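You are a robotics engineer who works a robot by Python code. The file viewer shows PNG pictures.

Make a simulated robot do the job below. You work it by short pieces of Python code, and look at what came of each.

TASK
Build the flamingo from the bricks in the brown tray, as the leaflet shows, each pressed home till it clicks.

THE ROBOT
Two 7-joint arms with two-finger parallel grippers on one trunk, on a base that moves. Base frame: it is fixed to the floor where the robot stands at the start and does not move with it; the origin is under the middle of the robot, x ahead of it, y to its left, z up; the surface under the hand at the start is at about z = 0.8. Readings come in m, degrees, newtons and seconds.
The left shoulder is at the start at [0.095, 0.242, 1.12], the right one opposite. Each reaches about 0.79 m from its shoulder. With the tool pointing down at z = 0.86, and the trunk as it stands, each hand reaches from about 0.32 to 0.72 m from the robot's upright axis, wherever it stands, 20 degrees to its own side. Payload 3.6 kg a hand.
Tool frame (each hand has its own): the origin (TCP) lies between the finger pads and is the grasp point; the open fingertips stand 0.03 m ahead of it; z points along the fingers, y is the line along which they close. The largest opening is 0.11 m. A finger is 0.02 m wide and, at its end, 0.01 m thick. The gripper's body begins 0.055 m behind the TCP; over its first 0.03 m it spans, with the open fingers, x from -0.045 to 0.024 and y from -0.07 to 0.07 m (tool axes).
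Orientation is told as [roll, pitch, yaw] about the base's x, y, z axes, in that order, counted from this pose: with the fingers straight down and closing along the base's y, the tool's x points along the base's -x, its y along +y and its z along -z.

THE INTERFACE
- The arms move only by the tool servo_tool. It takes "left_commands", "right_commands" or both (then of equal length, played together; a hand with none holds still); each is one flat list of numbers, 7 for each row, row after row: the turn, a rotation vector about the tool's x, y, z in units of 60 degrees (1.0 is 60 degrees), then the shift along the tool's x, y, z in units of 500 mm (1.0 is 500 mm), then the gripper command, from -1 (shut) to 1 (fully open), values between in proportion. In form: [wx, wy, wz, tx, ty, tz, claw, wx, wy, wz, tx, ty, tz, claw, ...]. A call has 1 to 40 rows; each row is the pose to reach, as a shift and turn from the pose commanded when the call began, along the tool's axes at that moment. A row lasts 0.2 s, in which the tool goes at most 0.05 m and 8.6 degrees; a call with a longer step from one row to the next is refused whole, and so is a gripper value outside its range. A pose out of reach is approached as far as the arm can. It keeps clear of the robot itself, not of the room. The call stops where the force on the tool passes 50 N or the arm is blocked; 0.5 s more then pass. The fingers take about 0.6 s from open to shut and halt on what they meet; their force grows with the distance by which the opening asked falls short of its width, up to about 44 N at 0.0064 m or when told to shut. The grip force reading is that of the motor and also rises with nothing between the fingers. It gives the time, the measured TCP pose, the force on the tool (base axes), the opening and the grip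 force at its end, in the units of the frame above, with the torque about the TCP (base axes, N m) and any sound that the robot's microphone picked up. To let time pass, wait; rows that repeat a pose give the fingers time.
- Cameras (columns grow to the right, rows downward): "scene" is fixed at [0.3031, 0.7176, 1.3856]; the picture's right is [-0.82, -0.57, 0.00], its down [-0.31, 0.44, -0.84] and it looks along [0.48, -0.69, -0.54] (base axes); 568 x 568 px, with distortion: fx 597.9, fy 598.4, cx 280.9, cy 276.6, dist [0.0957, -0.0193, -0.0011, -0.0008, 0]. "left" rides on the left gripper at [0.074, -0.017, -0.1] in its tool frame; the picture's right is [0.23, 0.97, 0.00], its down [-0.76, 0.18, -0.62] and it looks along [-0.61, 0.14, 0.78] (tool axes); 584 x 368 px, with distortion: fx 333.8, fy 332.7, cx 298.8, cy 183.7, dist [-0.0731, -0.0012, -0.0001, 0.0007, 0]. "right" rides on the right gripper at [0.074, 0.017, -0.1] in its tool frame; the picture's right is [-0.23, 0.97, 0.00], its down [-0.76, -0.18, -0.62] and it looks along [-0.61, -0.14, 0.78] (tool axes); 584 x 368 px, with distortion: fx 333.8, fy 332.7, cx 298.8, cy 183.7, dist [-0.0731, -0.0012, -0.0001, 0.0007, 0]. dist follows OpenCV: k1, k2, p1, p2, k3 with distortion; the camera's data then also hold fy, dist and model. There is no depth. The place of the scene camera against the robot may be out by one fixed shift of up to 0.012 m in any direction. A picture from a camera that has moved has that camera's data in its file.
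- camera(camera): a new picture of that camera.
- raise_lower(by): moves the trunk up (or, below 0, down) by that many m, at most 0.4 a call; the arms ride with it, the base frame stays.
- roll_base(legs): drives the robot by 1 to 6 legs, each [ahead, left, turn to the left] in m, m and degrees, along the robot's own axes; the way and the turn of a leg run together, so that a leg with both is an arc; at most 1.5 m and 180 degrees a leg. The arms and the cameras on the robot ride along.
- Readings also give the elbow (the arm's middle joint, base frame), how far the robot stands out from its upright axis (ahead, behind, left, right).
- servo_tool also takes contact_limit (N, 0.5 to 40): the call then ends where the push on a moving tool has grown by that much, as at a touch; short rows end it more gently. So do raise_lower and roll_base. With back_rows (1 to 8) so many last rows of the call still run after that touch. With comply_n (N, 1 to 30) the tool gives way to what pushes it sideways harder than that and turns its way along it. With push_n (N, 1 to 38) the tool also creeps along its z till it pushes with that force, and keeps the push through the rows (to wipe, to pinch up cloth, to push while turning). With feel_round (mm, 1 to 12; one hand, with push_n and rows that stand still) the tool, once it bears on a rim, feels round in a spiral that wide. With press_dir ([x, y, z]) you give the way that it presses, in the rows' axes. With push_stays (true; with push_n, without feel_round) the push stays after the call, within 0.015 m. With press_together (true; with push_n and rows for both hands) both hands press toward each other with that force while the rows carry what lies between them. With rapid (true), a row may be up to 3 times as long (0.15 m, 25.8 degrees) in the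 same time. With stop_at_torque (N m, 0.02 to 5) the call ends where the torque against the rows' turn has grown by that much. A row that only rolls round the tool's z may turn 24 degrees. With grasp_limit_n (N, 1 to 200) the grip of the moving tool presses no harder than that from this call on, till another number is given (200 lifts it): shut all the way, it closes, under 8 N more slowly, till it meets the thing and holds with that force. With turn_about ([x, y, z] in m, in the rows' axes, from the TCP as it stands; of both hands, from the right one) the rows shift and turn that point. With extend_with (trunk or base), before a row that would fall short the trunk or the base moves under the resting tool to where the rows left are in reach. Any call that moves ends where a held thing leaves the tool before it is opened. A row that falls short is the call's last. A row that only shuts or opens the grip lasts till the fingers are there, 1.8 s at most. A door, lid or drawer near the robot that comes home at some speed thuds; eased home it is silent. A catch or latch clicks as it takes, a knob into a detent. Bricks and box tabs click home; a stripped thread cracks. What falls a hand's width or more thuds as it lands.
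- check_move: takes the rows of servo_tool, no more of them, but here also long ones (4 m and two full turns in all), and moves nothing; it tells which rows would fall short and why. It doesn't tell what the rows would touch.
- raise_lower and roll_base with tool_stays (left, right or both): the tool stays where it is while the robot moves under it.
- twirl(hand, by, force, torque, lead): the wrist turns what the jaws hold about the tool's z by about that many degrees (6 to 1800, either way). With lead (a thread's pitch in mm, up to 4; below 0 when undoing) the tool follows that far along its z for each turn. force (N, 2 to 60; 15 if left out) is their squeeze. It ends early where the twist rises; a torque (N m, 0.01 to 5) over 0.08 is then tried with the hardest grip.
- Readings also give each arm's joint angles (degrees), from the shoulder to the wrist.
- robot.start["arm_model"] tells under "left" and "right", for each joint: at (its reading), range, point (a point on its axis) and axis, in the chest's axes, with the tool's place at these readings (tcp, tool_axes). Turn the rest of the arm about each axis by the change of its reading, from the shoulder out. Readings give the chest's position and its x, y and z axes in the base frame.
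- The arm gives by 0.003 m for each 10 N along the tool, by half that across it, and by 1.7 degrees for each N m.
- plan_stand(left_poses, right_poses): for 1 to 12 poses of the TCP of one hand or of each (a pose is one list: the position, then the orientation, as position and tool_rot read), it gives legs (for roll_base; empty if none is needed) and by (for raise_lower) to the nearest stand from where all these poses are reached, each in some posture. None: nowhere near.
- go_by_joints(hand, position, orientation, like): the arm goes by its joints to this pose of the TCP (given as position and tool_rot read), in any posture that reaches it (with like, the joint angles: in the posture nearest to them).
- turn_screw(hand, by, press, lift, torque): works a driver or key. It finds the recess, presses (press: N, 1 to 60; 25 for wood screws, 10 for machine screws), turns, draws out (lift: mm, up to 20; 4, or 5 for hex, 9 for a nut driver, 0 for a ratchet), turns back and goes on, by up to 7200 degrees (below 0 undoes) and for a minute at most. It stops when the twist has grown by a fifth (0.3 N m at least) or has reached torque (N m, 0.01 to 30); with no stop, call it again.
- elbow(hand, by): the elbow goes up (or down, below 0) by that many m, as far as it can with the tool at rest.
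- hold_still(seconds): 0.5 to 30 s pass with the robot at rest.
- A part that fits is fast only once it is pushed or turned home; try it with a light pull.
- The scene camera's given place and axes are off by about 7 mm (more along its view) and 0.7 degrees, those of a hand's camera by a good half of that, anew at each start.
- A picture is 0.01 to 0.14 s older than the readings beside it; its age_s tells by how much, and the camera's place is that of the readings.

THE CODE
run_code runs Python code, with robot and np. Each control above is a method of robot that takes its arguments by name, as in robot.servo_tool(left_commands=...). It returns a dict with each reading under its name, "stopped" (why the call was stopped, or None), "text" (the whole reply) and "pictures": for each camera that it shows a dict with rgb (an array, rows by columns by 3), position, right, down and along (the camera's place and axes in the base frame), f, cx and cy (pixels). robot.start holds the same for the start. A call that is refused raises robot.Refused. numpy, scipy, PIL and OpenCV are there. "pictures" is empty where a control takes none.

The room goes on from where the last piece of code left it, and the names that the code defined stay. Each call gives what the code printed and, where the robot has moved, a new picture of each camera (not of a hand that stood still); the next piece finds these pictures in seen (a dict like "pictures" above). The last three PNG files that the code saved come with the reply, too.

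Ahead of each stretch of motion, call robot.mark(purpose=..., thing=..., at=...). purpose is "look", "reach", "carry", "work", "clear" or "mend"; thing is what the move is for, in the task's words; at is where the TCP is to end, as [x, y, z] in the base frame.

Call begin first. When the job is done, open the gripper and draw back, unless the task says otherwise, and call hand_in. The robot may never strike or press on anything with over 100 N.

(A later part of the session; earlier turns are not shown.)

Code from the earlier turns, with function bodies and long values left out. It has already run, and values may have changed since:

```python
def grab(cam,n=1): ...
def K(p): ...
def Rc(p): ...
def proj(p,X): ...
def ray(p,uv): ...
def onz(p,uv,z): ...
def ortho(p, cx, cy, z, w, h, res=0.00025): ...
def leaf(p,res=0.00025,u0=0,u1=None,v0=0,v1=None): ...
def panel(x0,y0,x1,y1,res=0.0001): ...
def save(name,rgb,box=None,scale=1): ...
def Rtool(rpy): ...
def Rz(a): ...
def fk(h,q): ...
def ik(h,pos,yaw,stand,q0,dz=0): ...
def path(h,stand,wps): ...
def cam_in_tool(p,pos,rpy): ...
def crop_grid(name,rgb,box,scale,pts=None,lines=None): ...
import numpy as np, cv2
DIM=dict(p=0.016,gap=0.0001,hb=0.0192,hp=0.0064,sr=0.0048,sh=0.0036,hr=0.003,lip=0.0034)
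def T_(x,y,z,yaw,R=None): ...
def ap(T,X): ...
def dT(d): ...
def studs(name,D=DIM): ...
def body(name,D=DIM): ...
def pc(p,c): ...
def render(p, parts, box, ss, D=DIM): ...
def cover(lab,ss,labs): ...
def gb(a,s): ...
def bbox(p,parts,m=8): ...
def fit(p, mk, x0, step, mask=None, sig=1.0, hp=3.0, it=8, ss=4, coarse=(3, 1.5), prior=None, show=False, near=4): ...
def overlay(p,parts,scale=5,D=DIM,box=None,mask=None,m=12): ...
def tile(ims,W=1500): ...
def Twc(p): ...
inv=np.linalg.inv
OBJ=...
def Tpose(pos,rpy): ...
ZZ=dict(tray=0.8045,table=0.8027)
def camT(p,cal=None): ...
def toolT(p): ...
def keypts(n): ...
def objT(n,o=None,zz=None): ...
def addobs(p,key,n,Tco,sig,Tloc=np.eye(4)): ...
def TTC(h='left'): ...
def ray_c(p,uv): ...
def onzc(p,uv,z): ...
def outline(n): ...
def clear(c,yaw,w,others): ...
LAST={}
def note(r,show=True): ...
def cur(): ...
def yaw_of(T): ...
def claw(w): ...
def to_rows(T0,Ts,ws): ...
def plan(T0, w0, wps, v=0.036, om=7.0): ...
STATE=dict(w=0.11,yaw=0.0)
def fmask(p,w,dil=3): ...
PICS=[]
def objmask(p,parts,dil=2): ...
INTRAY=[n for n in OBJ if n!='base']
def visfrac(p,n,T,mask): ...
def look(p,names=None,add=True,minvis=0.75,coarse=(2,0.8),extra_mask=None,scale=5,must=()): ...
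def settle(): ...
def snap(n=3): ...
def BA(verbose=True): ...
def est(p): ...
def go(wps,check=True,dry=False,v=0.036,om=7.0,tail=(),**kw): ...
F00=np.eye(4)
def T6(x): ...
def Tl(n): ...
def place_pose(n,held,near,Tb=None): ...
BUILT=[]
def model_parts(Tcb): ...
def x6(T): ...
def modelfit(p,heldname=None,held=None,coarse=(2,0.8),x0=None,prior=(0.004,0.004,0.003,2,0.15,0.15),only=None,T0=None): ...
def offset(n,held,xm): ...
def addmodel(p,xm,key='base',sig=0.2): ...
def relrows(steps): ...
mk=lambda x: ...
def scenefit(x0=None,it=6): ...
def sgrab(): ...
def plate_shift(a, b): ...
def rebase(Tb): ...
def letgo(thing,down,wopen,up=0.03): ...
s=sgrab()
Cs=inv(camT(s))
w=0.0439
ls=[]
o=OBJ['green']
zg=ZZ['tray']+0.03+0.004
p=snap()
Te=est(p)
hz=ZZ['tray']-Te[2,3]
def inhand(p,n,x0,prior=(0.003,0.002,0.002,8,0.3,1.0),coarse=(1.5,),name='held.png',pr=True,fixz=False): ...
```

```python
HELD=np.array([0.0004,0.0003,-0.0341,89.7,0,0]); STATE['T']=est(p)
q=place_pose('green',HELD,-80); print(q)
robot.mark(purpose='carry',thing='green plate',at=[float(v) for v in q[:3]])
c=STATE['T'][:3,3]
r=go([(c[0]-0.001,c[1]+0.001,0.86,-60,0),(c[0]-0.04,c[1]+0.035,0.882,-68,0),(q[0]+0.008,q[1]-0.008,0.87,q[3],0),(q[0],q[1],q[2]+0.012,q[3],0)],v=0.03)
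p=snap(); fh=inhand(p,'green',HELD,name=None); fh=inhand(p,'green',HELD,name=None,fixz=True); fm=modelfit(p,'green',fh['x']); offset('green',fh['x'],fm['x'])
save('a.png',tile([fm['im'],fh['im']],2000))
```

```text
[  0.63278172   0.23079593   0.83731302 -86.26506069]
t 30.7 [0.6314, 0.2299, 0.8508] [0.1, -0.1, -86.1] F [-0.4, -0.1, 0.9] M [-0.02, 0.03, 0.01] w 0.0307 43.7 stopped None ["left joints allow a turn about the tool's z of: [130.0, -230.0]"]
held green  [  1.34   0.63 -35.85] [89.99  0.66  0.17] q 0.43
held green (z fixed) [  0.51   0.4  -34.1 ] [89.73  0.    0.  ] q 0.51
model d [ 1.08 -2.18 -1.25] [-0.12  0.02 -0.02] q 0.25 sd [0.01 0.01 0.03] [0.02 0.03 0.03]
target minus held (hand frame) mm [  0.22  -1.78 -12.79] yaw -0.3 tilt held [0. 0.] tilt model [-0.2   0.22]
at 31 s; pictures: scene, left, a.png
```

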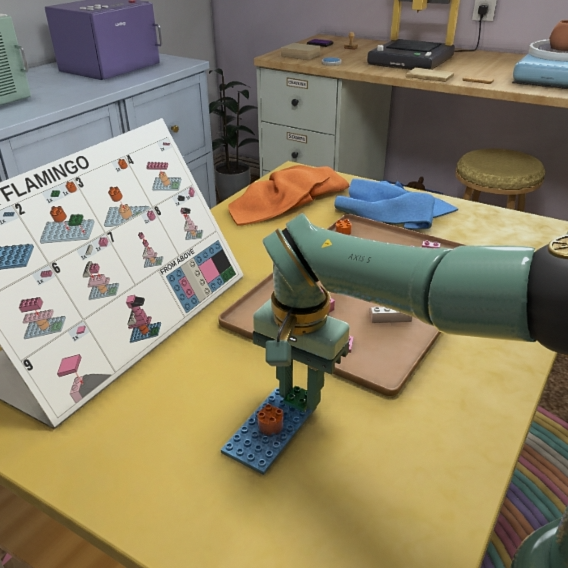

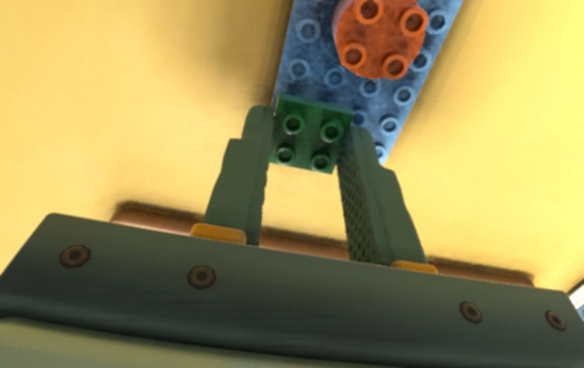

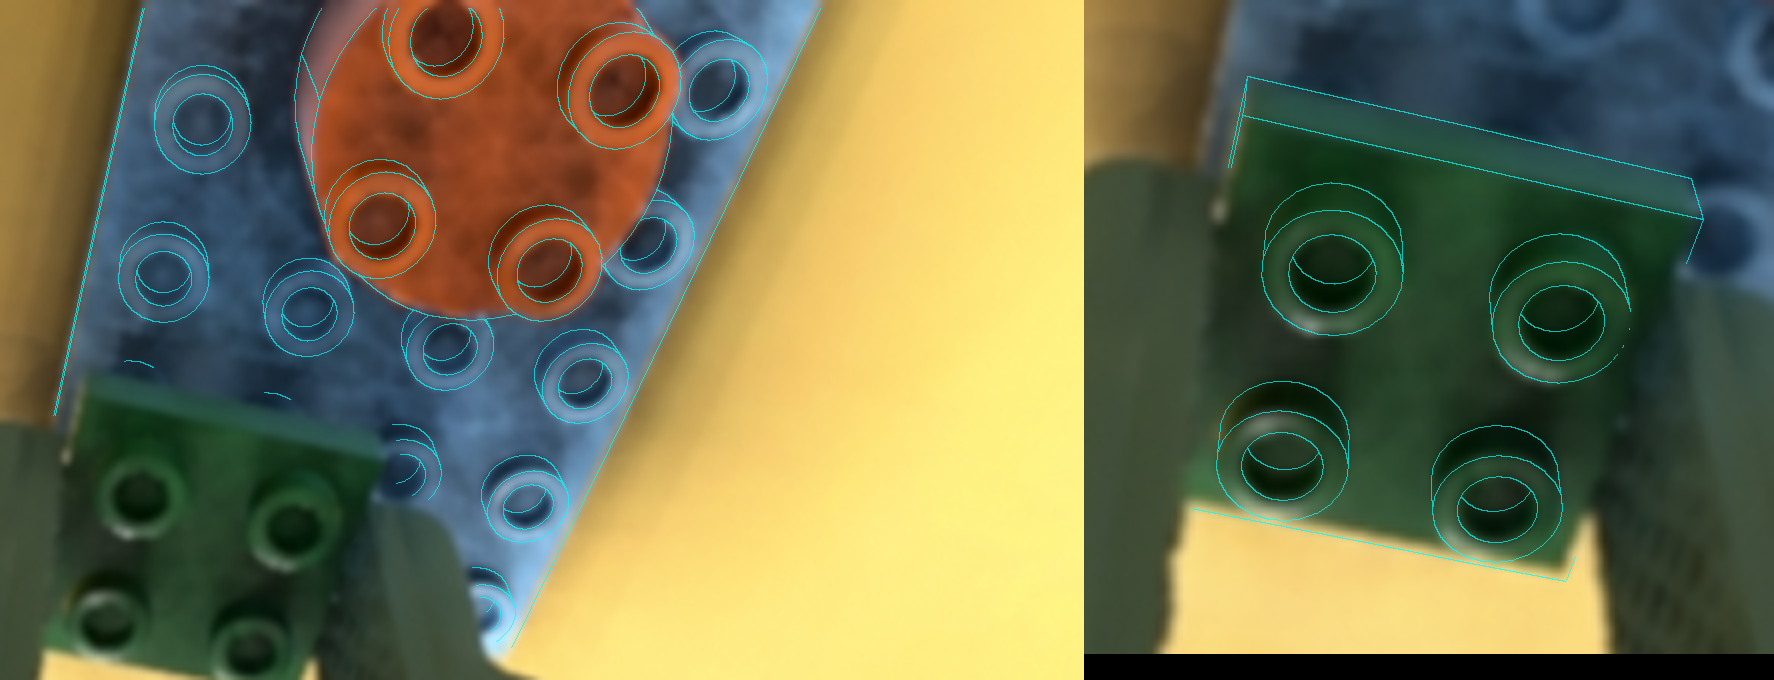

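```python
addmodel(p,fm['x'],sig=0.3)
HELD=fh['x']; d,yw=offset('green',HELD,fm['x'])
def approach(n,held,xm,gap=0.0055):
    d,yw=offset(n,held,xm); dz=d[2]+gap
    # turn about the TCP moves the held brick a little
    sh=d[:2]-((Rz(yw)@held[:3])[:2]-held[:2])
    r=note(robot.servo_tool(left_commands=relrows([(sh[0]*0.8,sh[1]*0.8,dz*0.5,yw*0.8,0),(sh[0],sh[1],dz,yw,0)])))
    x0=x6(inv(T_(sh[0],sh[1],dz,yw))@T6(xm))
    p=snap(); fm=modelfit(p,n,held,x0=x0,coarse=(0.8,)); offset(n,held,fm['x']); return p,fm
p,fm=approach('green',HELD,fm['x'])
def lin(p): return dict(p,rgb=(np.clip(p['rgb'],0,255)/255)**2.2*255)
inhand(lin(p),'green',HELD,name=None); inhand(lin(p),'green',HELD,name=None,fixz=True)
f2=modelfit(lin(p),'green',HELD,x0=fm['x'],coarse=())
for k in (3,6): inhand(lin(PICS[k]),'orB',[-0.00075,0.0004,-0.0365,46.7,0,0],name=None)
```

```text
target minus held (hand frame) mm [  0.22  -1.78 -12.79] yaw -0.3 tilt held [0. 0.] tilt model [-0.2   0.22]
target minus held (hand frame) mm [  0.22  -1.78 -12.79] yaw -0.3 tilt held [0. 0.] tilt model [-0.2   0.22]
t 31.4 [0.6295, 0.2302, 0.8429] [0.2, -0.1, -86.6] F [-0.5, 0.6, -0.3] M [0.02, 0.0, 0.0] w 0.0307 44.2 stopped None ["left joints allow a turn about the tool's z of: [130.0, -230.0]"]
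model d [-0.16 -0.34  0.01] [ 0.23 -0.01 -0.18] q 0.29 sd [0.01 0.02 0.03] [0.02 0.02 0.03]
target minus held (hand frame) mm [-0.11 -0.15 -5.34] yaw 0.23 tilt held [0. 0.] tilt model [-0.21  0.04]
held green  [  1.82   0.7  -36.54] [90.04  0.4  -0.12] q 0.59
held green (z fixed) [  0.52   0.37 -34.1 ] [89.77  0.    0.  ] q 0.72
model d [ 0.03 -0.05 -0.01] [ 0.   -0.1  -0.07] q 0.33 sd [0.02 0.02 0.04] [0.02 0.02 0.03]
held orB  [  0.16   0.16 -37.45] [46.4  -0.76 -0.28] q 0.45
held orB  [  0.71   0.61 -38.49] [46.91 -0.12 -0.19] q 0.66
at 31 s; pictures: scene, left
```

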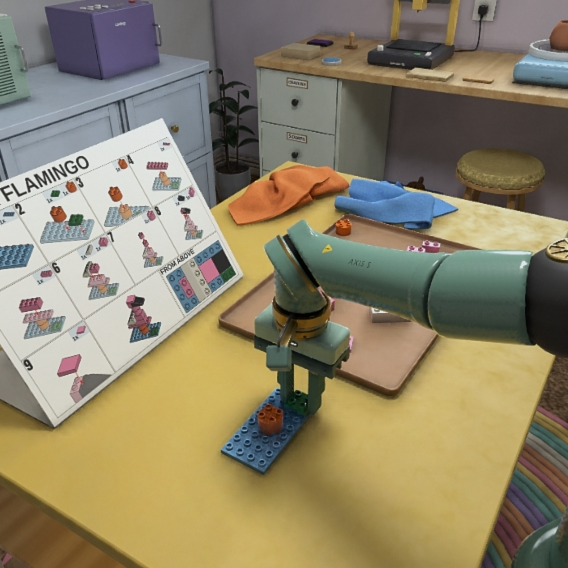

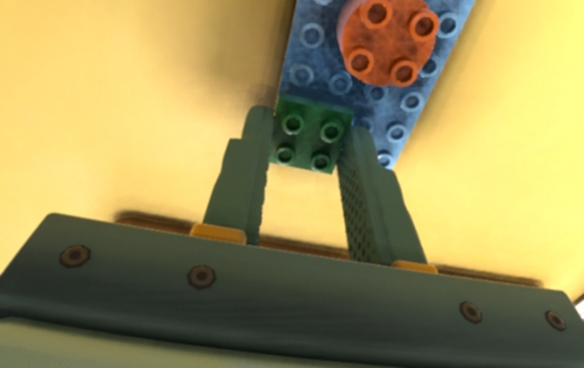

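```python
def press(n,thing,p,held,xm,F=20,rows=8,d=(0,0),yw=0):
    dd,_=offset(n,held,xm)
    robot.mark(purpose='work',thing=thing,at=[float(v) for v in (est(p)@F00@np.r_[dd,1])[:3]])
    r=note(robot.servo_tool(left_commands=relrows([(d[0],d[1],0,yw,0)]*rows),push_n=F))
    x0=xm.copy(); x0[2]-=dd[2]
    p=snap(); fh=inhand(p,n,held,name=None,fixz=True); fm=modelfit(p,n,held,x0=x0,coarse=(1.5,0.7)); offset(n,fh['x'],fm['x'])
    s=sgrab(); box=tuple(bbox(s,model_parts(inv(camT(s))@objT('base'))+[(n,inv(camT(s))@objT('base')@Tl(n))],14))
    save('a.png',tile([fm['im'],crop_grid(None,s['rgb'],box,6)],2000))
    return r,p,fm,s
r,p,fm,sa=press('green','green plate',p,HELD,fm['x'])
```

```text
target minus held (hand frame) mm [-0.11 -0.15 -5.34] yaw 0.23 tilt held [0. 0.] tilt model [-0.21  0.04]
t 33.2 [0.6276, 0.2303, 0.8397] [0.7, 0.1, -86.6] F [-1.8, 2.3, 21.6] M [0.09, -0.16, -0.04] w 0.0307 43.7 stopped None ['left_mean force: [-1.79, 1.59, 16.4]', "left joints allow a turn about the tool's z of: [130.0, -230.0]"]
held green (z fixed) [  0.54   0.39 -34.1 ] [90.01  0.    0.  ] q 0.49
model d [-0.17  0.02 -2.2 ] [-0.14 -0.58 -0.05] q 0.28 sd [0.01 0.01 0.03] [0.02 0.02 0.03]
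target minus held (hand frame) mm [-0.36 -0.18 -2.  ] yaw -0.19 tilt held [0. 0.] tilt model [-0.78 -0.01]
at 33 s; pictures: scene, left, a.png
```

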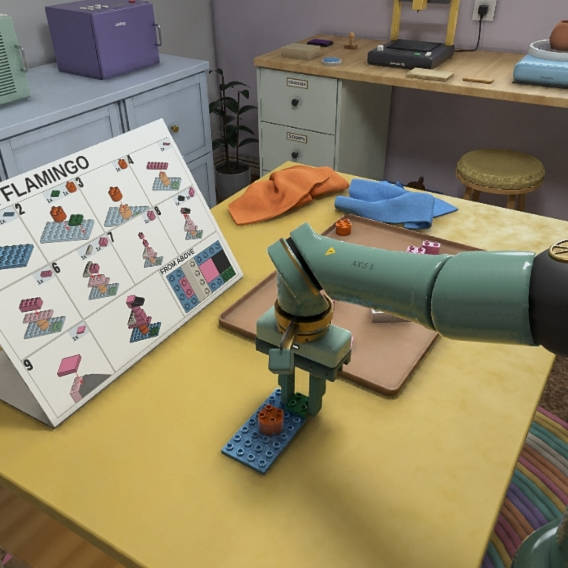

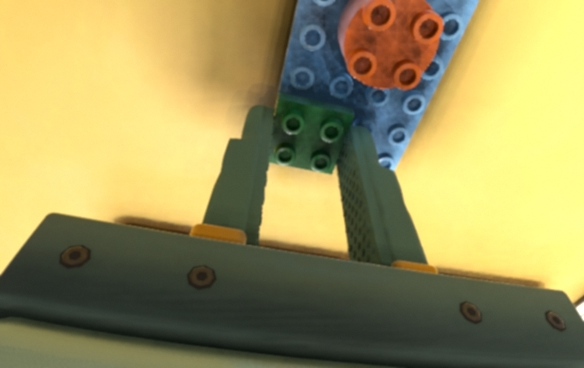

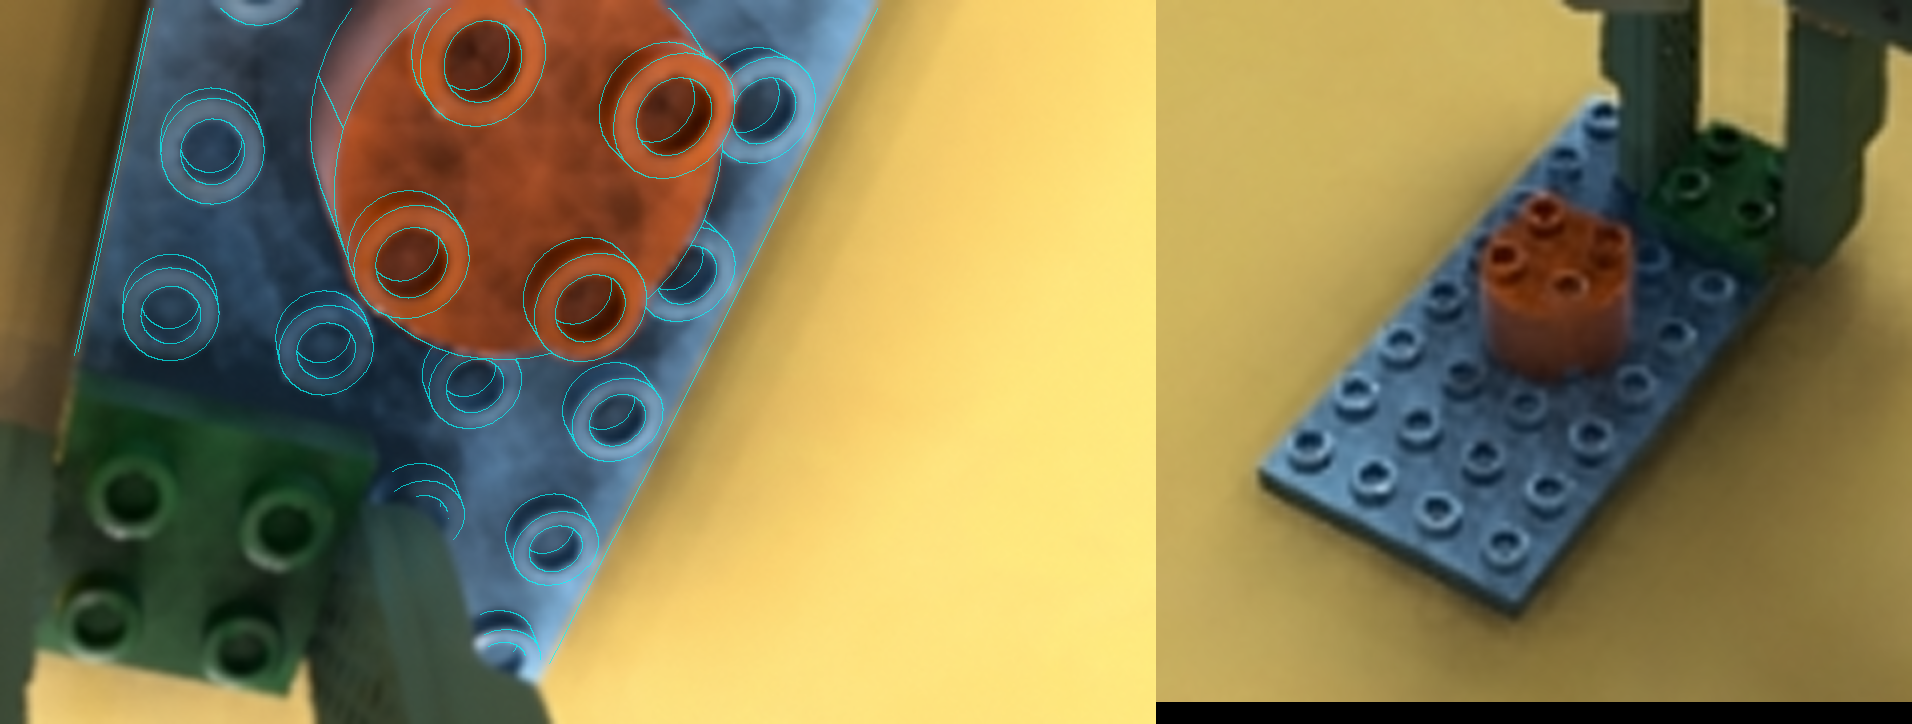

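```python
addmodel(p,fm['x'],sig=0.3) if False else None
Te=est(p); c=Te[:3,3]
robot.mark(purpose='work',thing='green plate',at=[float(c[0]),float(c[1]),float(c[2]+0.0065)])
u=0.007
r=note(robot.servo_tool(left_commands=relrows([(0,0,0.004,0,0),(0,0,u,0,0),(0,0,u,0,0.038),(0,0,u+0.007,0,0.038),(0,0,u+0.012,0,0.038),(0,0,u+0.012,0,0.008)])))
STATE['w']=0.008
BUILT.append('green')
p=snap(); x0=fm['x'].copy(); x0[2]-=0.012; x0[4]=-0.2
Cj=inv(TTC())@F00
BUILT.remove('green'); hg=x6(T6(x0)@Tl('green')); hg[2]+=0.002; fm=modelfit(p,'green',hg,x0=x0); print('seat in hand',x6(T6(fm['x'])@Tl('green')))
s=sgrab(); save('a.png',tile([fm['im'],crop_grid(None,s['rgb'],(250,360,340,440),10)],2100))
```

```text
t 35.3 [0.6288, 0.2305, 0.8519] [0.1, 0.0, -86.7] F [-1.2, -0.5, -1.4] M [0.01, -0.01, -0.01] w 0.0073 0.0 stopped None ["left joints allow a turn about the tool's z of: [130.0, -230.0]"]
model d [ 0.68 -0.66  0.48] [ 0.29  0.27 -0.  ] q 0.26 sd [0.01 0.01 0.03] [0.01 0.03 0.02]
seat in hand [ 0.00094128 -0.00029652 -0.04784675  0.11137206  0.06949232 -0.01568296]
at 35 s; pictures: scene, left, a.png
```

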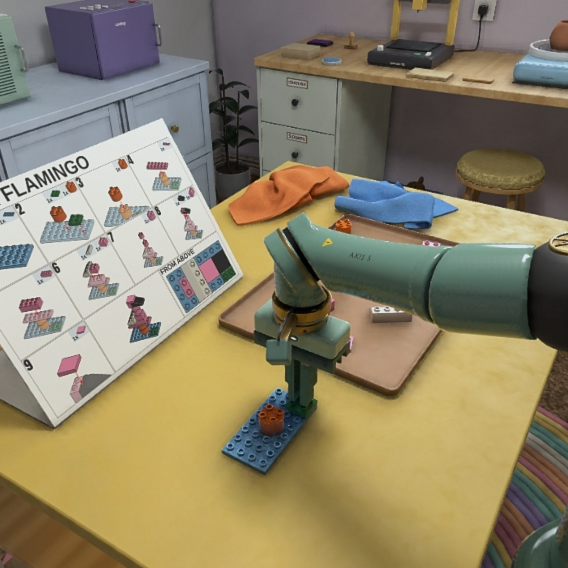

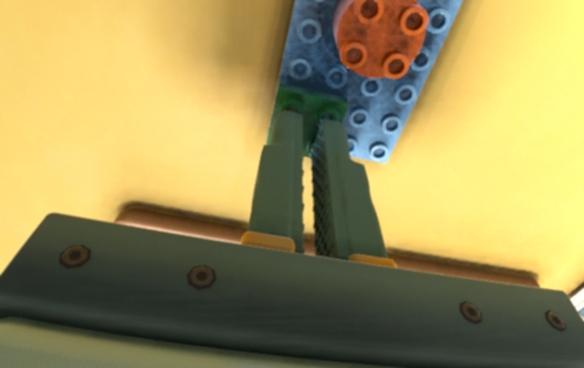

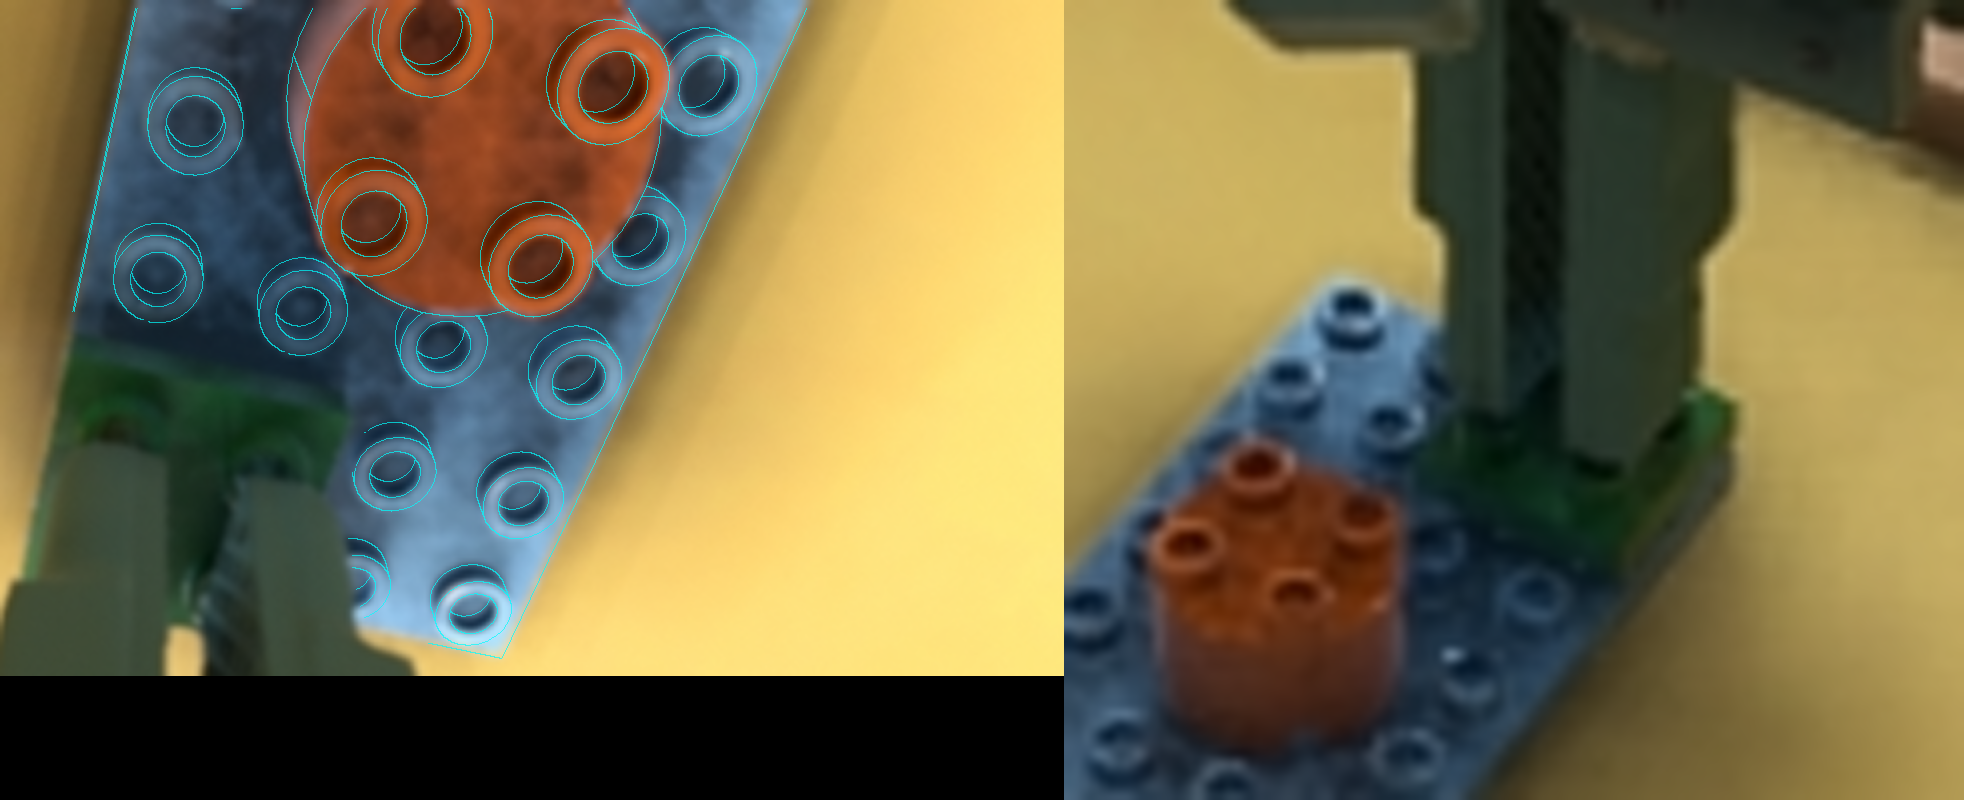

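```python
addmodel(p,fm['x'],sig=0.3) if False else None
r=note(robot.servo_tool(left_commands=relrows([(0.0007,0,0,0,0.008)]*8),push_n=20))
p=snap(); x0=fm['x'].copy(); x0[2]+=0.006; x0[0]-=0.0007
hg=x6(T6(x0)@Tl('green')); fm=modelfit(p,'green',hg,x0=x0); print('seat in hand',x6(T6(fm['x'])@Tl('green')))
s=sgrab(); save('a.png',tile([fm['im'],crop_grid(None,s['rgb'],(250,360,340,440),10)],2100))
```

```text
t 37.1 [0.6295, 0.2293, 0.8467] [0.1, 0.2, -86.5] F [-2.4, 3.0, 20.7] M [0.09, 0.12, 0.01] w 0.0073 1.0 stopped None ['left_mean force: [-1.67, 2.88, 17.51]', "left joints allow a turn about the tool's z of: [130.0, -230.0]", 'heard: click']
model d [ 0.17  0.35 -1.1 ] [ 0.03 -0.11 -0.17] q 0.26 sd [0.01 0.01 0.03] [0.01 0.02 0.02]
seat in hand [ 0.00039544  0.0000886  -0.04276588  0.13913005 -0.04363432 -0.18942587]
at 37 s; pictures: scene, left, a.png
```

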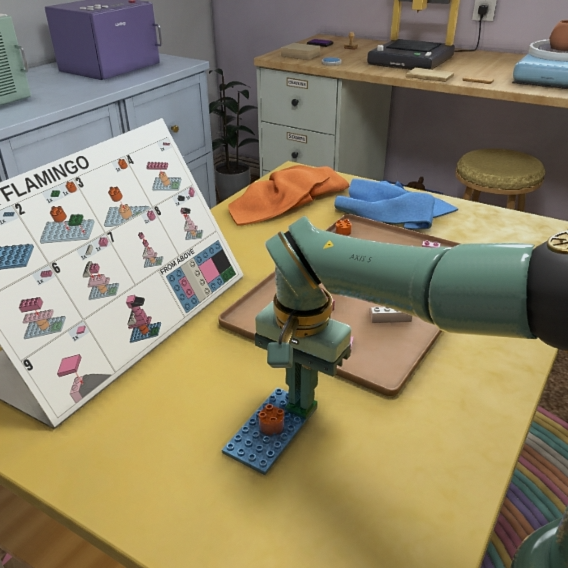

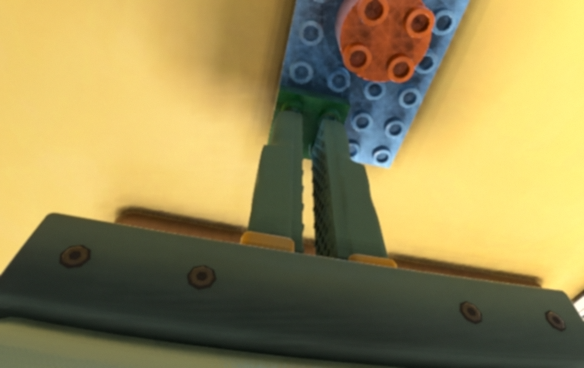

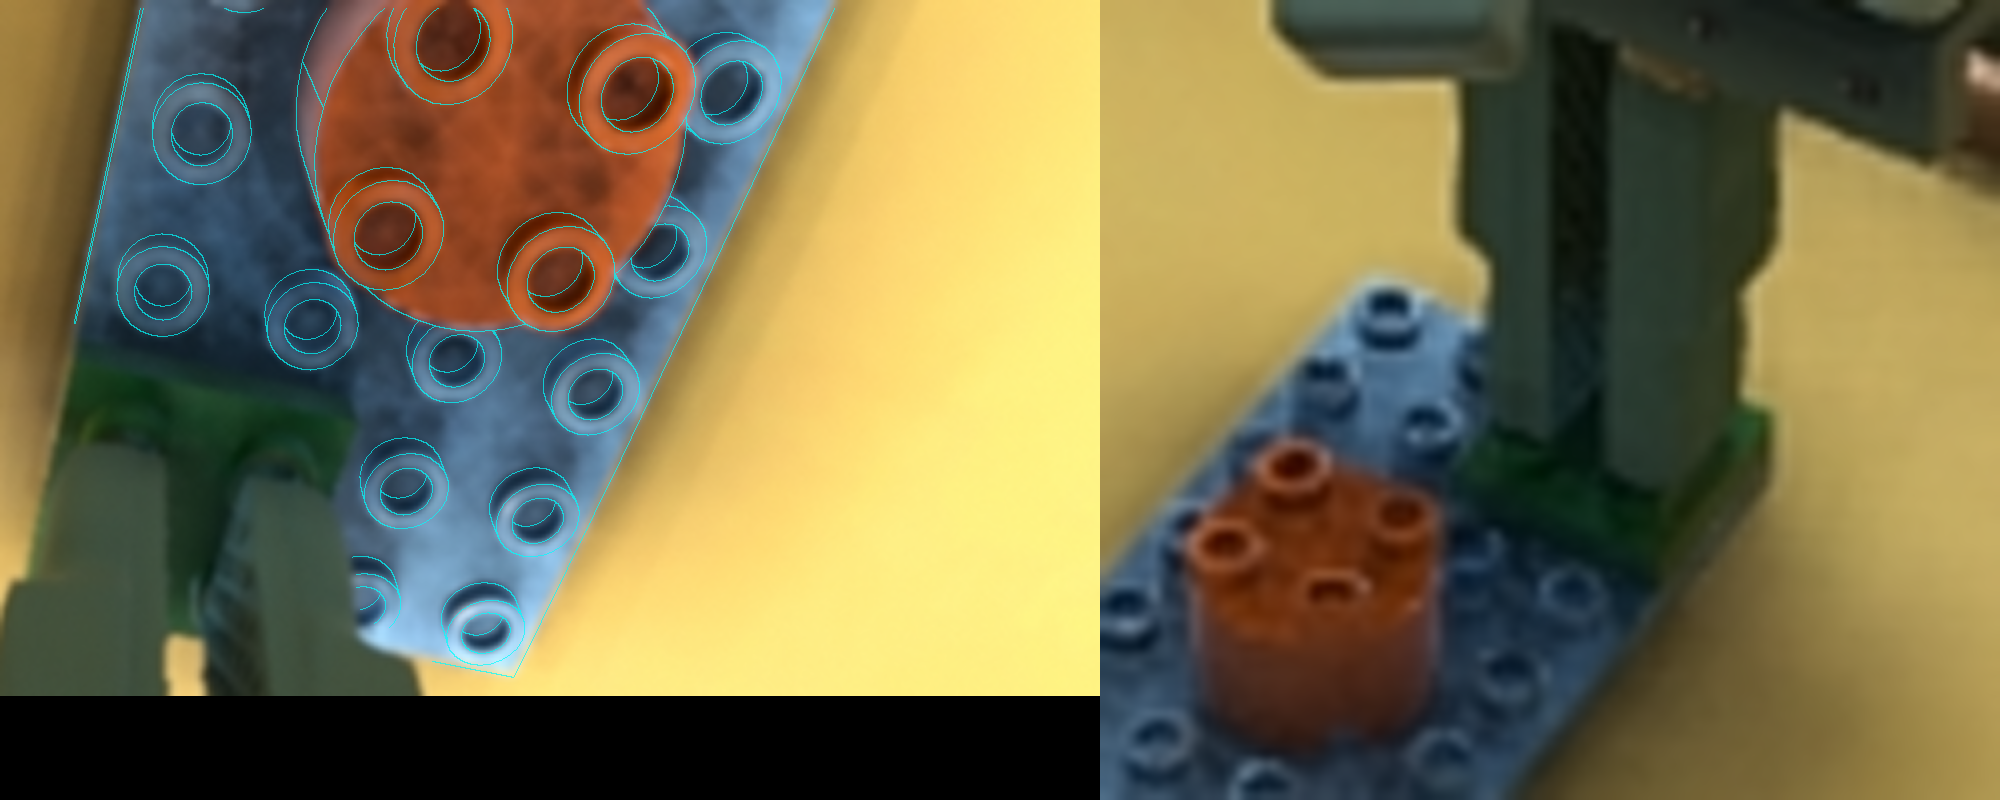

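```python
BUILT.append('green')
T=toolT(p); rebase(T@F00@T6(fm['x'])); print(OBJ['base'])
T=T.copy(); T[2,3]=ZZ['table']+0.0064+0.0428-0.007; STATE['T']=T; STATE['w']=0.008; c=T[:3,3]
o=OBJ['orA']
robot.mark(purpose='reach',thing='second orange round brick',at=[o[0],o[1],0.840])
r=go([(c[0],c[1],0.866,-86.5,0.008),(c[0]+0.02,c[1]-0.04,0.895,-78,0.02),(o[0]-0.03,o[1]+0.05,0.89,-8,0.044),(o[0],o[1],0.868,0,0.044)])
p=snap(); look(p,must=['orA']); BA(); print(est(p)[:3,3],OBJ['orA'],LAST['left_joint angles'])
```

```text
[np.float64(0.6424817133094933), np.float64(0.277182738676041), np.float64(-86.534764158101)]
t 41.7 [0.8374, -0.2265, 0.868] [-0.3, 0.3, -0.1] F [0.3, 0.1, 0.1] M [-0.01, 0.01, -0.03] w 0.0443 0.0 stopped None ["left joints allow a turn about the tool's z of: [260.0, -90.0]"]
purple d mm [-0.35  1.45  0.38] dyaw 0.11 q 0.18 vis 1.0
orA d mm [-0.45  2.19  0.19] dyaw -0.14 q 0.28 vis 0.96
left cam [-2.78 -1.4   6.08] [-0.08 -0.11 -0.24] sd [0.28 0.25 0.36] [0.08 0.09 0.08] z [0.8009 0.7966]
rms []
pose corr [-0.13 -1.91 -0.19] [ 0.01  0.01 -0.02]
[ 0.83796681 -0.22643828  0.86692128] [np.float64(0.8351610373715149), np.float64(-0.2267295396620331), np.float64(45.53603957855107)] [94.4, 42.3, -89.0, 66.6, 117.9, -100.8, 85.3]
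at 42 s; pictures: scene, left, fit.png
```

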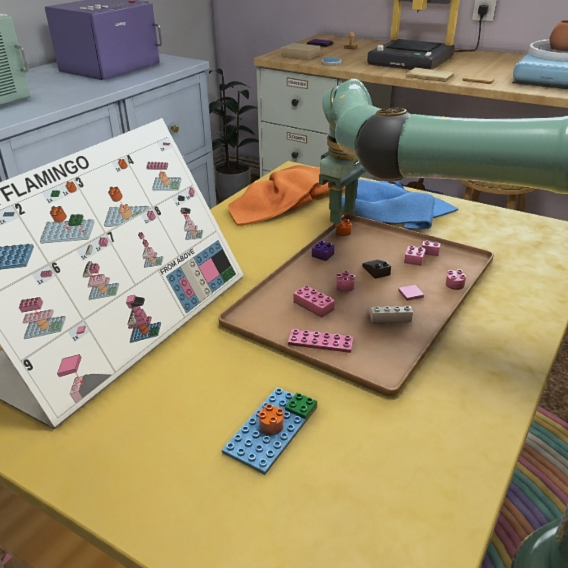

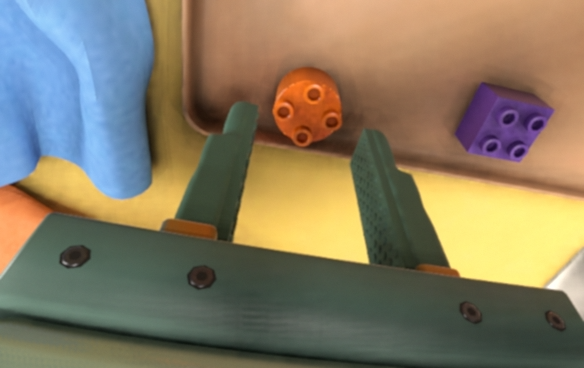

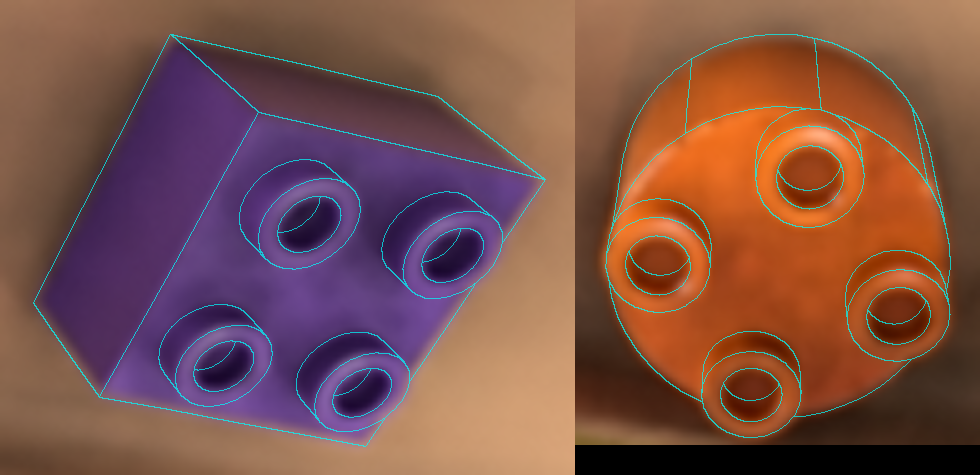

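```python
def pick(n,p,yaw,h,off=0.0,wexp=0.031):
    # off: how far the TCP lies ahead of the brick's middle, along the hand's x
    STATE['T']=est(p); o=OBJ[n]; c=np.array([o[0],o[1],ZZ['tray']+h])+Rz(yaw)@[off,0,0]
    r=go([(c[0],c[1],c[2],yaw,STATE['w'])],v=0.014,tail=[0.0])
    assert abs(LAST['left_grip_width']-wexp)<0.003 and not r['stopped']
    p=snap(); INTRAY.remove(n); Cj=inv(camT(p))
    out=look(p,extra_mask=objmask(p,[(n,Cj@objT(n))],4),minvis=0.35)
    if out: BA()
    hz=ZZ['tray']-est(p)[2,3]; hz2=(hz-h)/2 if out else -h
    print('height from picture',round(hz*1e3,2),'from command',-h*1e3)
    x0=[-off,0,hz2,o[2]-yaw,0,0]
    inhand(p,n,x0,name=None); f=inhand(p,n,x0,fixz=True)
    if out: STATE['T']=est(p)
    return f['x']
def carry(n,thing,held,near,zc,hover=0.012,v=0.036):
    q=place_pose(n,held,near); c=STATE['T'][:3,3]; y0=STATE['yaw']; print('place at',q)
    robot.mark(purpose='carry',thing=thing,at=[float(v_) for v_ in q[:3]])
    u=q[:2]-c[:2]; Ld=np.linalg.norm(u); u/=Ld; zt=max(zc,q[2]+0.04)
    a=c[:2]+u*min(0.06,Ld*0.25); b=q[:2]-u*min(0.075,Ld*0.35); dy=q[3]-y0
    wps=[(c[0]+u[0]*0.002,c[1]+u[1]*0.002,c[2]+0.032,y0,0),(a[0],a[1],zc+(zt-zc)*0.3,y0+dy*0.2,0),(b[0],b[1],zt,y0+dy*0.88,0),(q[0]-u[0]*0.004,q[1]-u[1]*0.004,q[2]+hover+0.016,q[3],0),(q[0],q[1],q[2]+hover,q[3],0)]
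    r=go(wps,v=v); assert not r['stopped']
    p=snap(); fh=inhand(p,n,held,name=None,fixz=True); fm=modelfit(p,n,fh['x']); offset(n,fh['x'],fm['x'])
    save('a.png',tile([fm['im'],fh['im']],2100)); return p,fh,fm
HELD=pick('orA',p,0,0.0385)
p,fh,fm=carry('orA','second orange round brick',HELD,-40,0.90)
```

```text
t 44.1 [0.8337, -0.2245, 0.8408] [0.1, 0.0, 0.1] F [-0.6, 1.0, 0.0] M [0.01, 0.01, 0.01] w 0.0308 44.0 stopped None ["left joints allow a turn about the tool's z of: [260.0, -90.0]"]
purple d mm [-0.86  1.19 -0.17] dyaw -0.01 q 0.17 vis 0.98
left cam [-2.82 -1.39  6.07] [-0.07 -0.1  -0.24] sd [0.28 0.25 0.36] [0.08 0.09 0.08] z [0.8009 0.7966]
rms []
pose corr [-0.75 -0.86 -0.06] [-0.   -0.    0.01]
height from picture -37.66 from command -38.5
held orA  [  1.13   0.2  -37.44] [45.3  -0.59 -0.65] q 0.48
held orA (z fixed) [  1.19   0.27 -38.08] [45.26  0.    0.  ] q 0.48
place at [  0.64141474   0.27777963   0.86031911 -41.79028802]
t 48.3 [0.6385, 0.2761, 0.8757] [-0.2, 0.2, -41.7] F [0.3, 0.1, -0.2] M [0.01, -0.03, 0.0] w 0.0308 43.4 stopped None ["left joints allow a turn about the tool's z of: [190.0, -230.0]"]
held orA (z fixed) [  1.31   0.43 -38.08] [45.37  0.    0.  ] q 0.56
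model d [0.22 1.9  0.01] [0.42 0.11 0.43] q 0.23 sd [0.01 0.01 0.02] [0.01 0.03 0.03]
target minus held (hand frame) mm [  0.91   2.96 -14.16] yaw 0.31 tilt held [0. 0.] tilt model [0.33 0.38]
at 48 s; pictures: scene, left, fit.png, held.png, a.png
```

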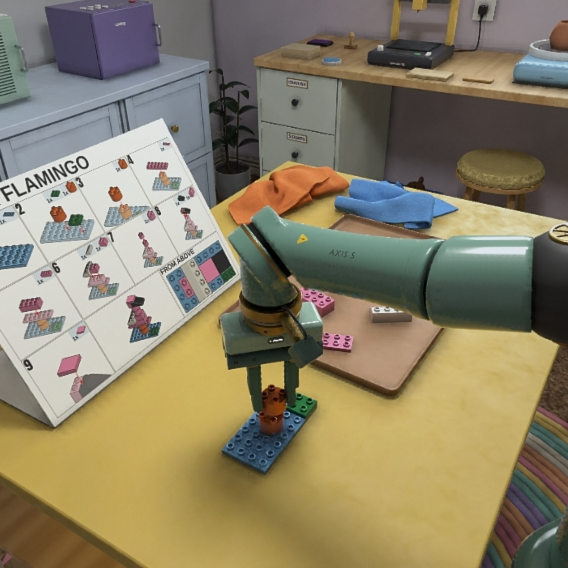

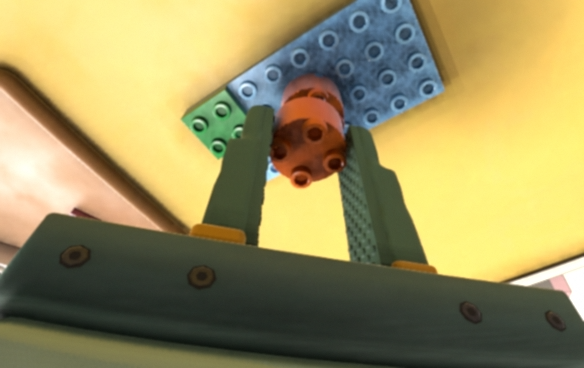

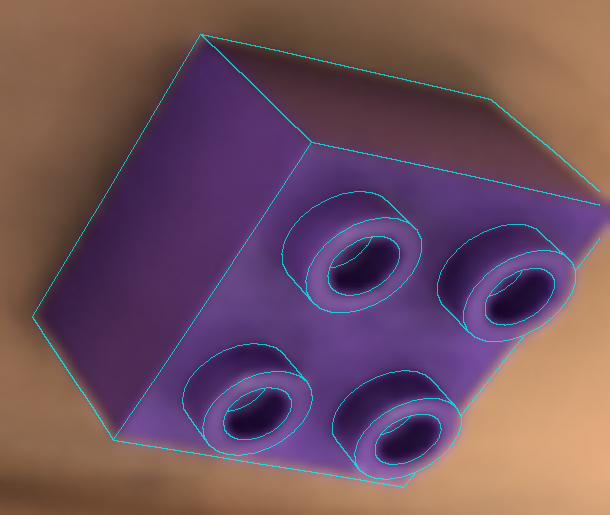

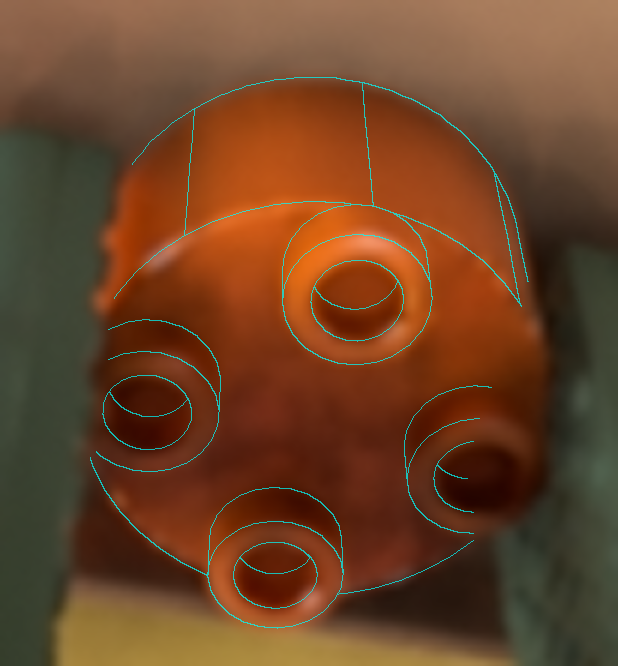

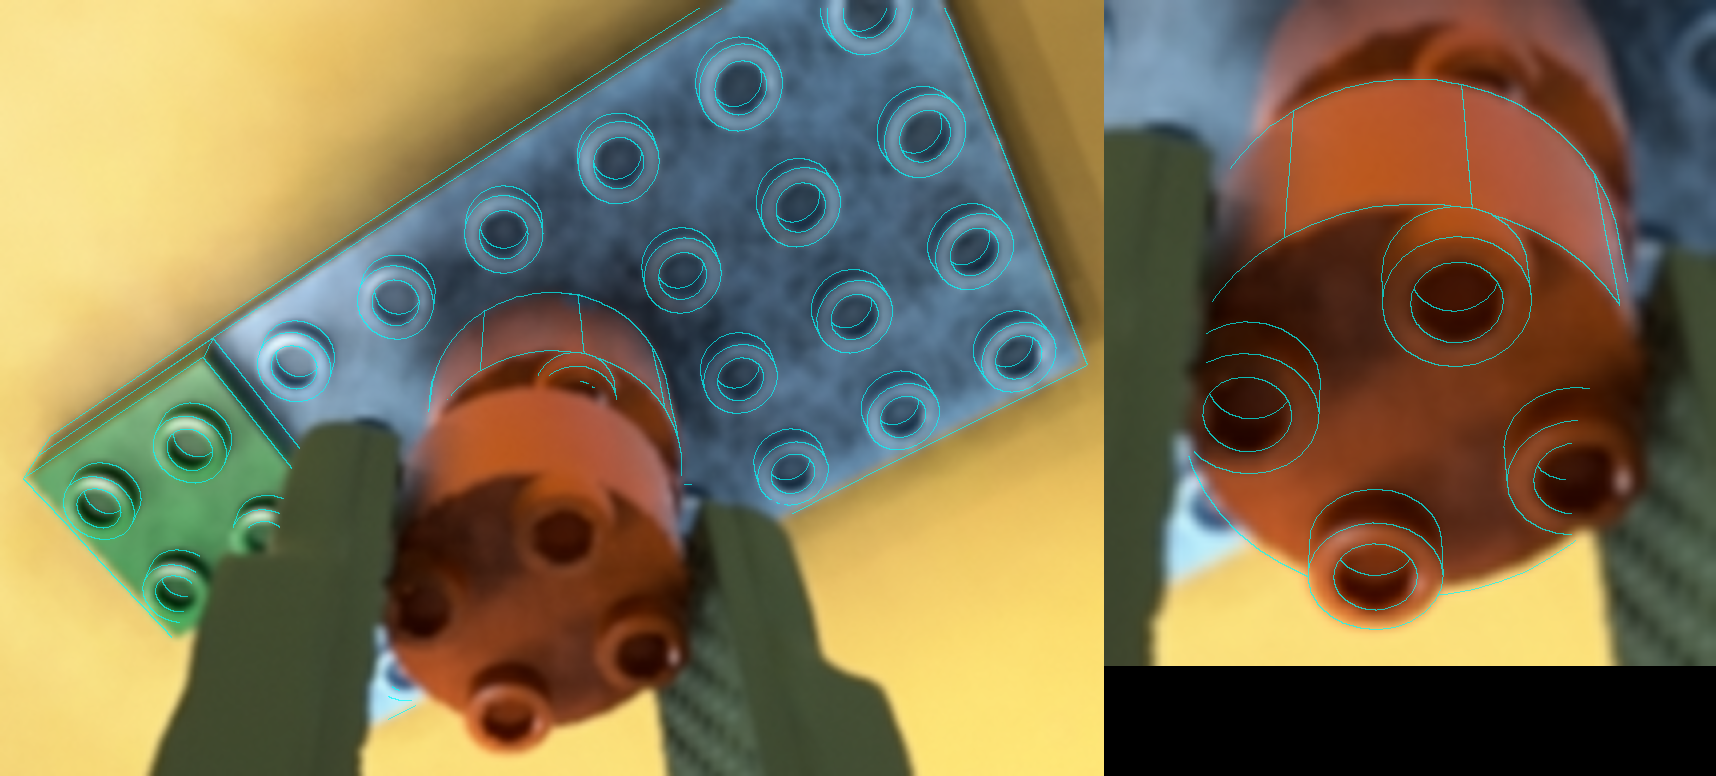

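```python
HELD=fh['x'].copy(); HELD[0]-=0.0002
def fitpress(n,thing,held,xm,F=20,rows=8,tol=0.0008):
    p,fm=approach(n,held,xm,gap=0.006)
    d,yw=offset(n,held,fm['x'])
    if np.abs(d[:2]).max()>tol or abs(yw)>1.0:
        print('NOT ALIGNED'); save('a.png',fm['im']); return None,p,fm,None
    return press(n,thing,p,held,fm['x'],F,rows,d=d[:2],yw=yw)
r,p,fm,sa=fitpress('orA','second orange round brick',HELD,fm['x'])
```

```text
target minus held (hand frame) mm [  1.11   2.96 -14.16] yaw 0.31 tilt held [0. 0.] tilt model [0.33 0.38]
t 49.0 [0.6415, 0.2778, 0.8679] [0.3, 0.2, -41.2] F [0.4, 0.8, -0.2] M [0.0, -0.01, 0.02] w 0.0308 43.9 stopped None ["left joints allow a turn about the tool's z of: [170.0, -230.0]"]
model d [ 0.04 -1.16 -0.68] [-0.24 -0.49 -0.33] q 0.24 sd [0.01 0.01 0.02] [0.01 0.03 0.03]
target minus held (hand frame) mm [ 0.09 -0.9  -6.68] yaw -0.24 tilt held [0. 0.] tilt model [-0.16  0.04]
target minus held (hand frame) mm [ 0.09 -0.9  -6.68] yaw -0.24 tilt held [0. 0.] tilt model [-0.16  0.04]
NOT ALIGNED
at 49 s; pictures: scene, left, a.png
```

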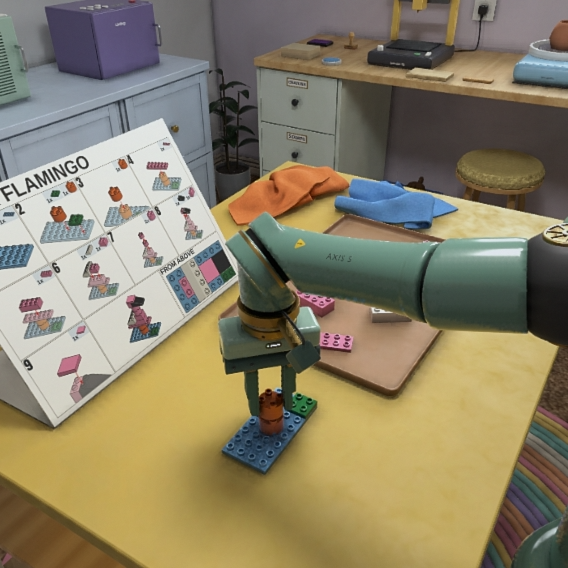

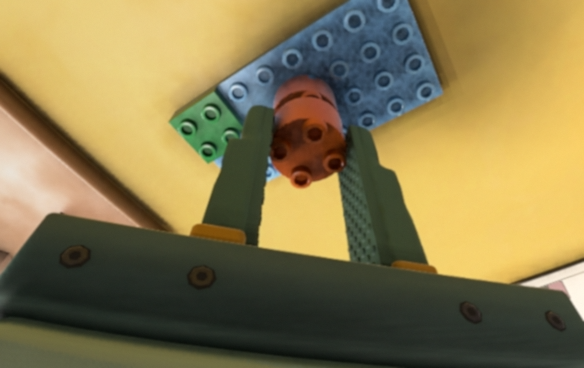

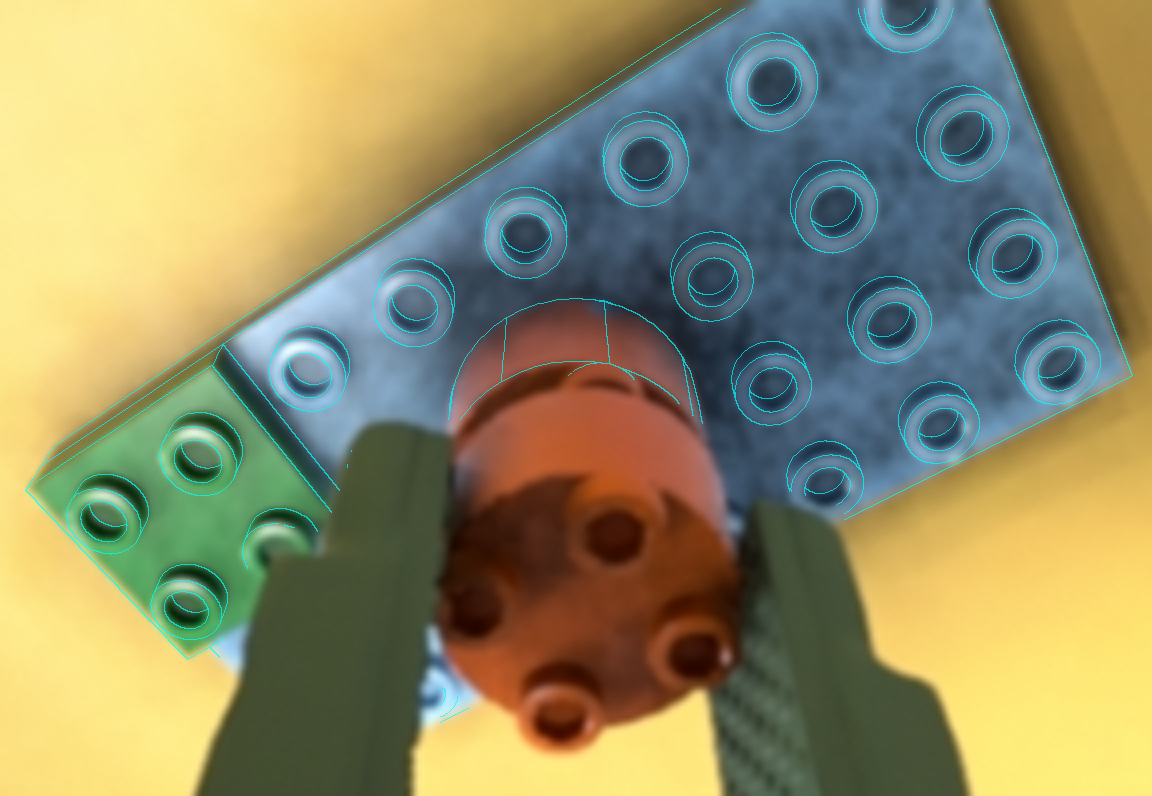

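```python
def nudge(n,held,xm,gap=0.0052,gain=0.8):
    d,yw=offset(n,held,xm); dz=min(0,d[2]+gap)
    r=note(robot.servo_tool(left_commands=relrows([(d[0]*gain,d[1]*gain,dz,yw*gain,0)])))
    x0=x6(inv(T_(d[0]*gain,d[1]*gain,dz,yw*gain))@T6(xm))
    p=snap(); fm=modelfit(p,n,held,x0=x0,coarse=(0.8,)); return p,fm
p,fm=nudge('orA',HELD,fm['x'])
d,yw=offset('orA',HELD,fm['x'])
if np.abs(d[:2]).max()<0.0009: r,p,fm,sa=press('orA','second orange round brick',p,HELD,fm['x'])
```

```text
target minus held (hand frame) mm [ 0.09 -0.9  -6.68] yaw -0.24 tilt held [0. 0.] tilt model [-0.16  0.04]
t 49.5 [0.6418, 0.2777, 0.8662] [0.2, 0.3, -41.2] F [1.1, 0.3, 0.1] M [0.01, -0.01, -0.02] w 0.0308 43.7 stopped None ["left joints allow a turn about the tool's z of: [170.0, -230.0]"]
model d [-0.04  0.18  0.2 ] [-0.15  0.12  0.02] q 0.23 sd [0.01 0.01 0.02] [0.01 0.02 0.02]
target minus held (hand frame) mm [-0.06 -0.04 -5.  ] yaw -0.19 tilt held [0. 0.] tilt model [-0.04  0.06]
target minus held (hand frame) mm [-0.06 -0.04 -5.  ] yaw -0.19 tilt held [0. 0.] tilt model [-0.04  0.06]
t 51.3 [0.6414, 0.2778, 0.8606] [0.2, 0.4, -41.4] F [-1.3, 2.5, 18.6] M [-0.05, 0.05, -0.02] w 0.0308 43.7 stopped None ['left_mean force: [-1.02, 2.34, 14.77]', "left joints allow a turn about the tool's z of: [170.0, -230.0]", 'heard: click']
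held orA (z fixed) [  1.27   0.4  -38.08] [45.33  0.    0.  ] q 0.53
model d [-0.53 -0.26  1.16] [ 0.07 -0.01 -0.16] q 0.23 sd [0.01 0.01 0.02] [0.01 0.03 0.02]
target minus held (hand frame) mm [-0.8  -0.23  1.16] yaw -0.09 tilt held [0. 0.] tilt model [-0.04 -0.1 ]
at 51 s; pictures: scene, left, a.png
```

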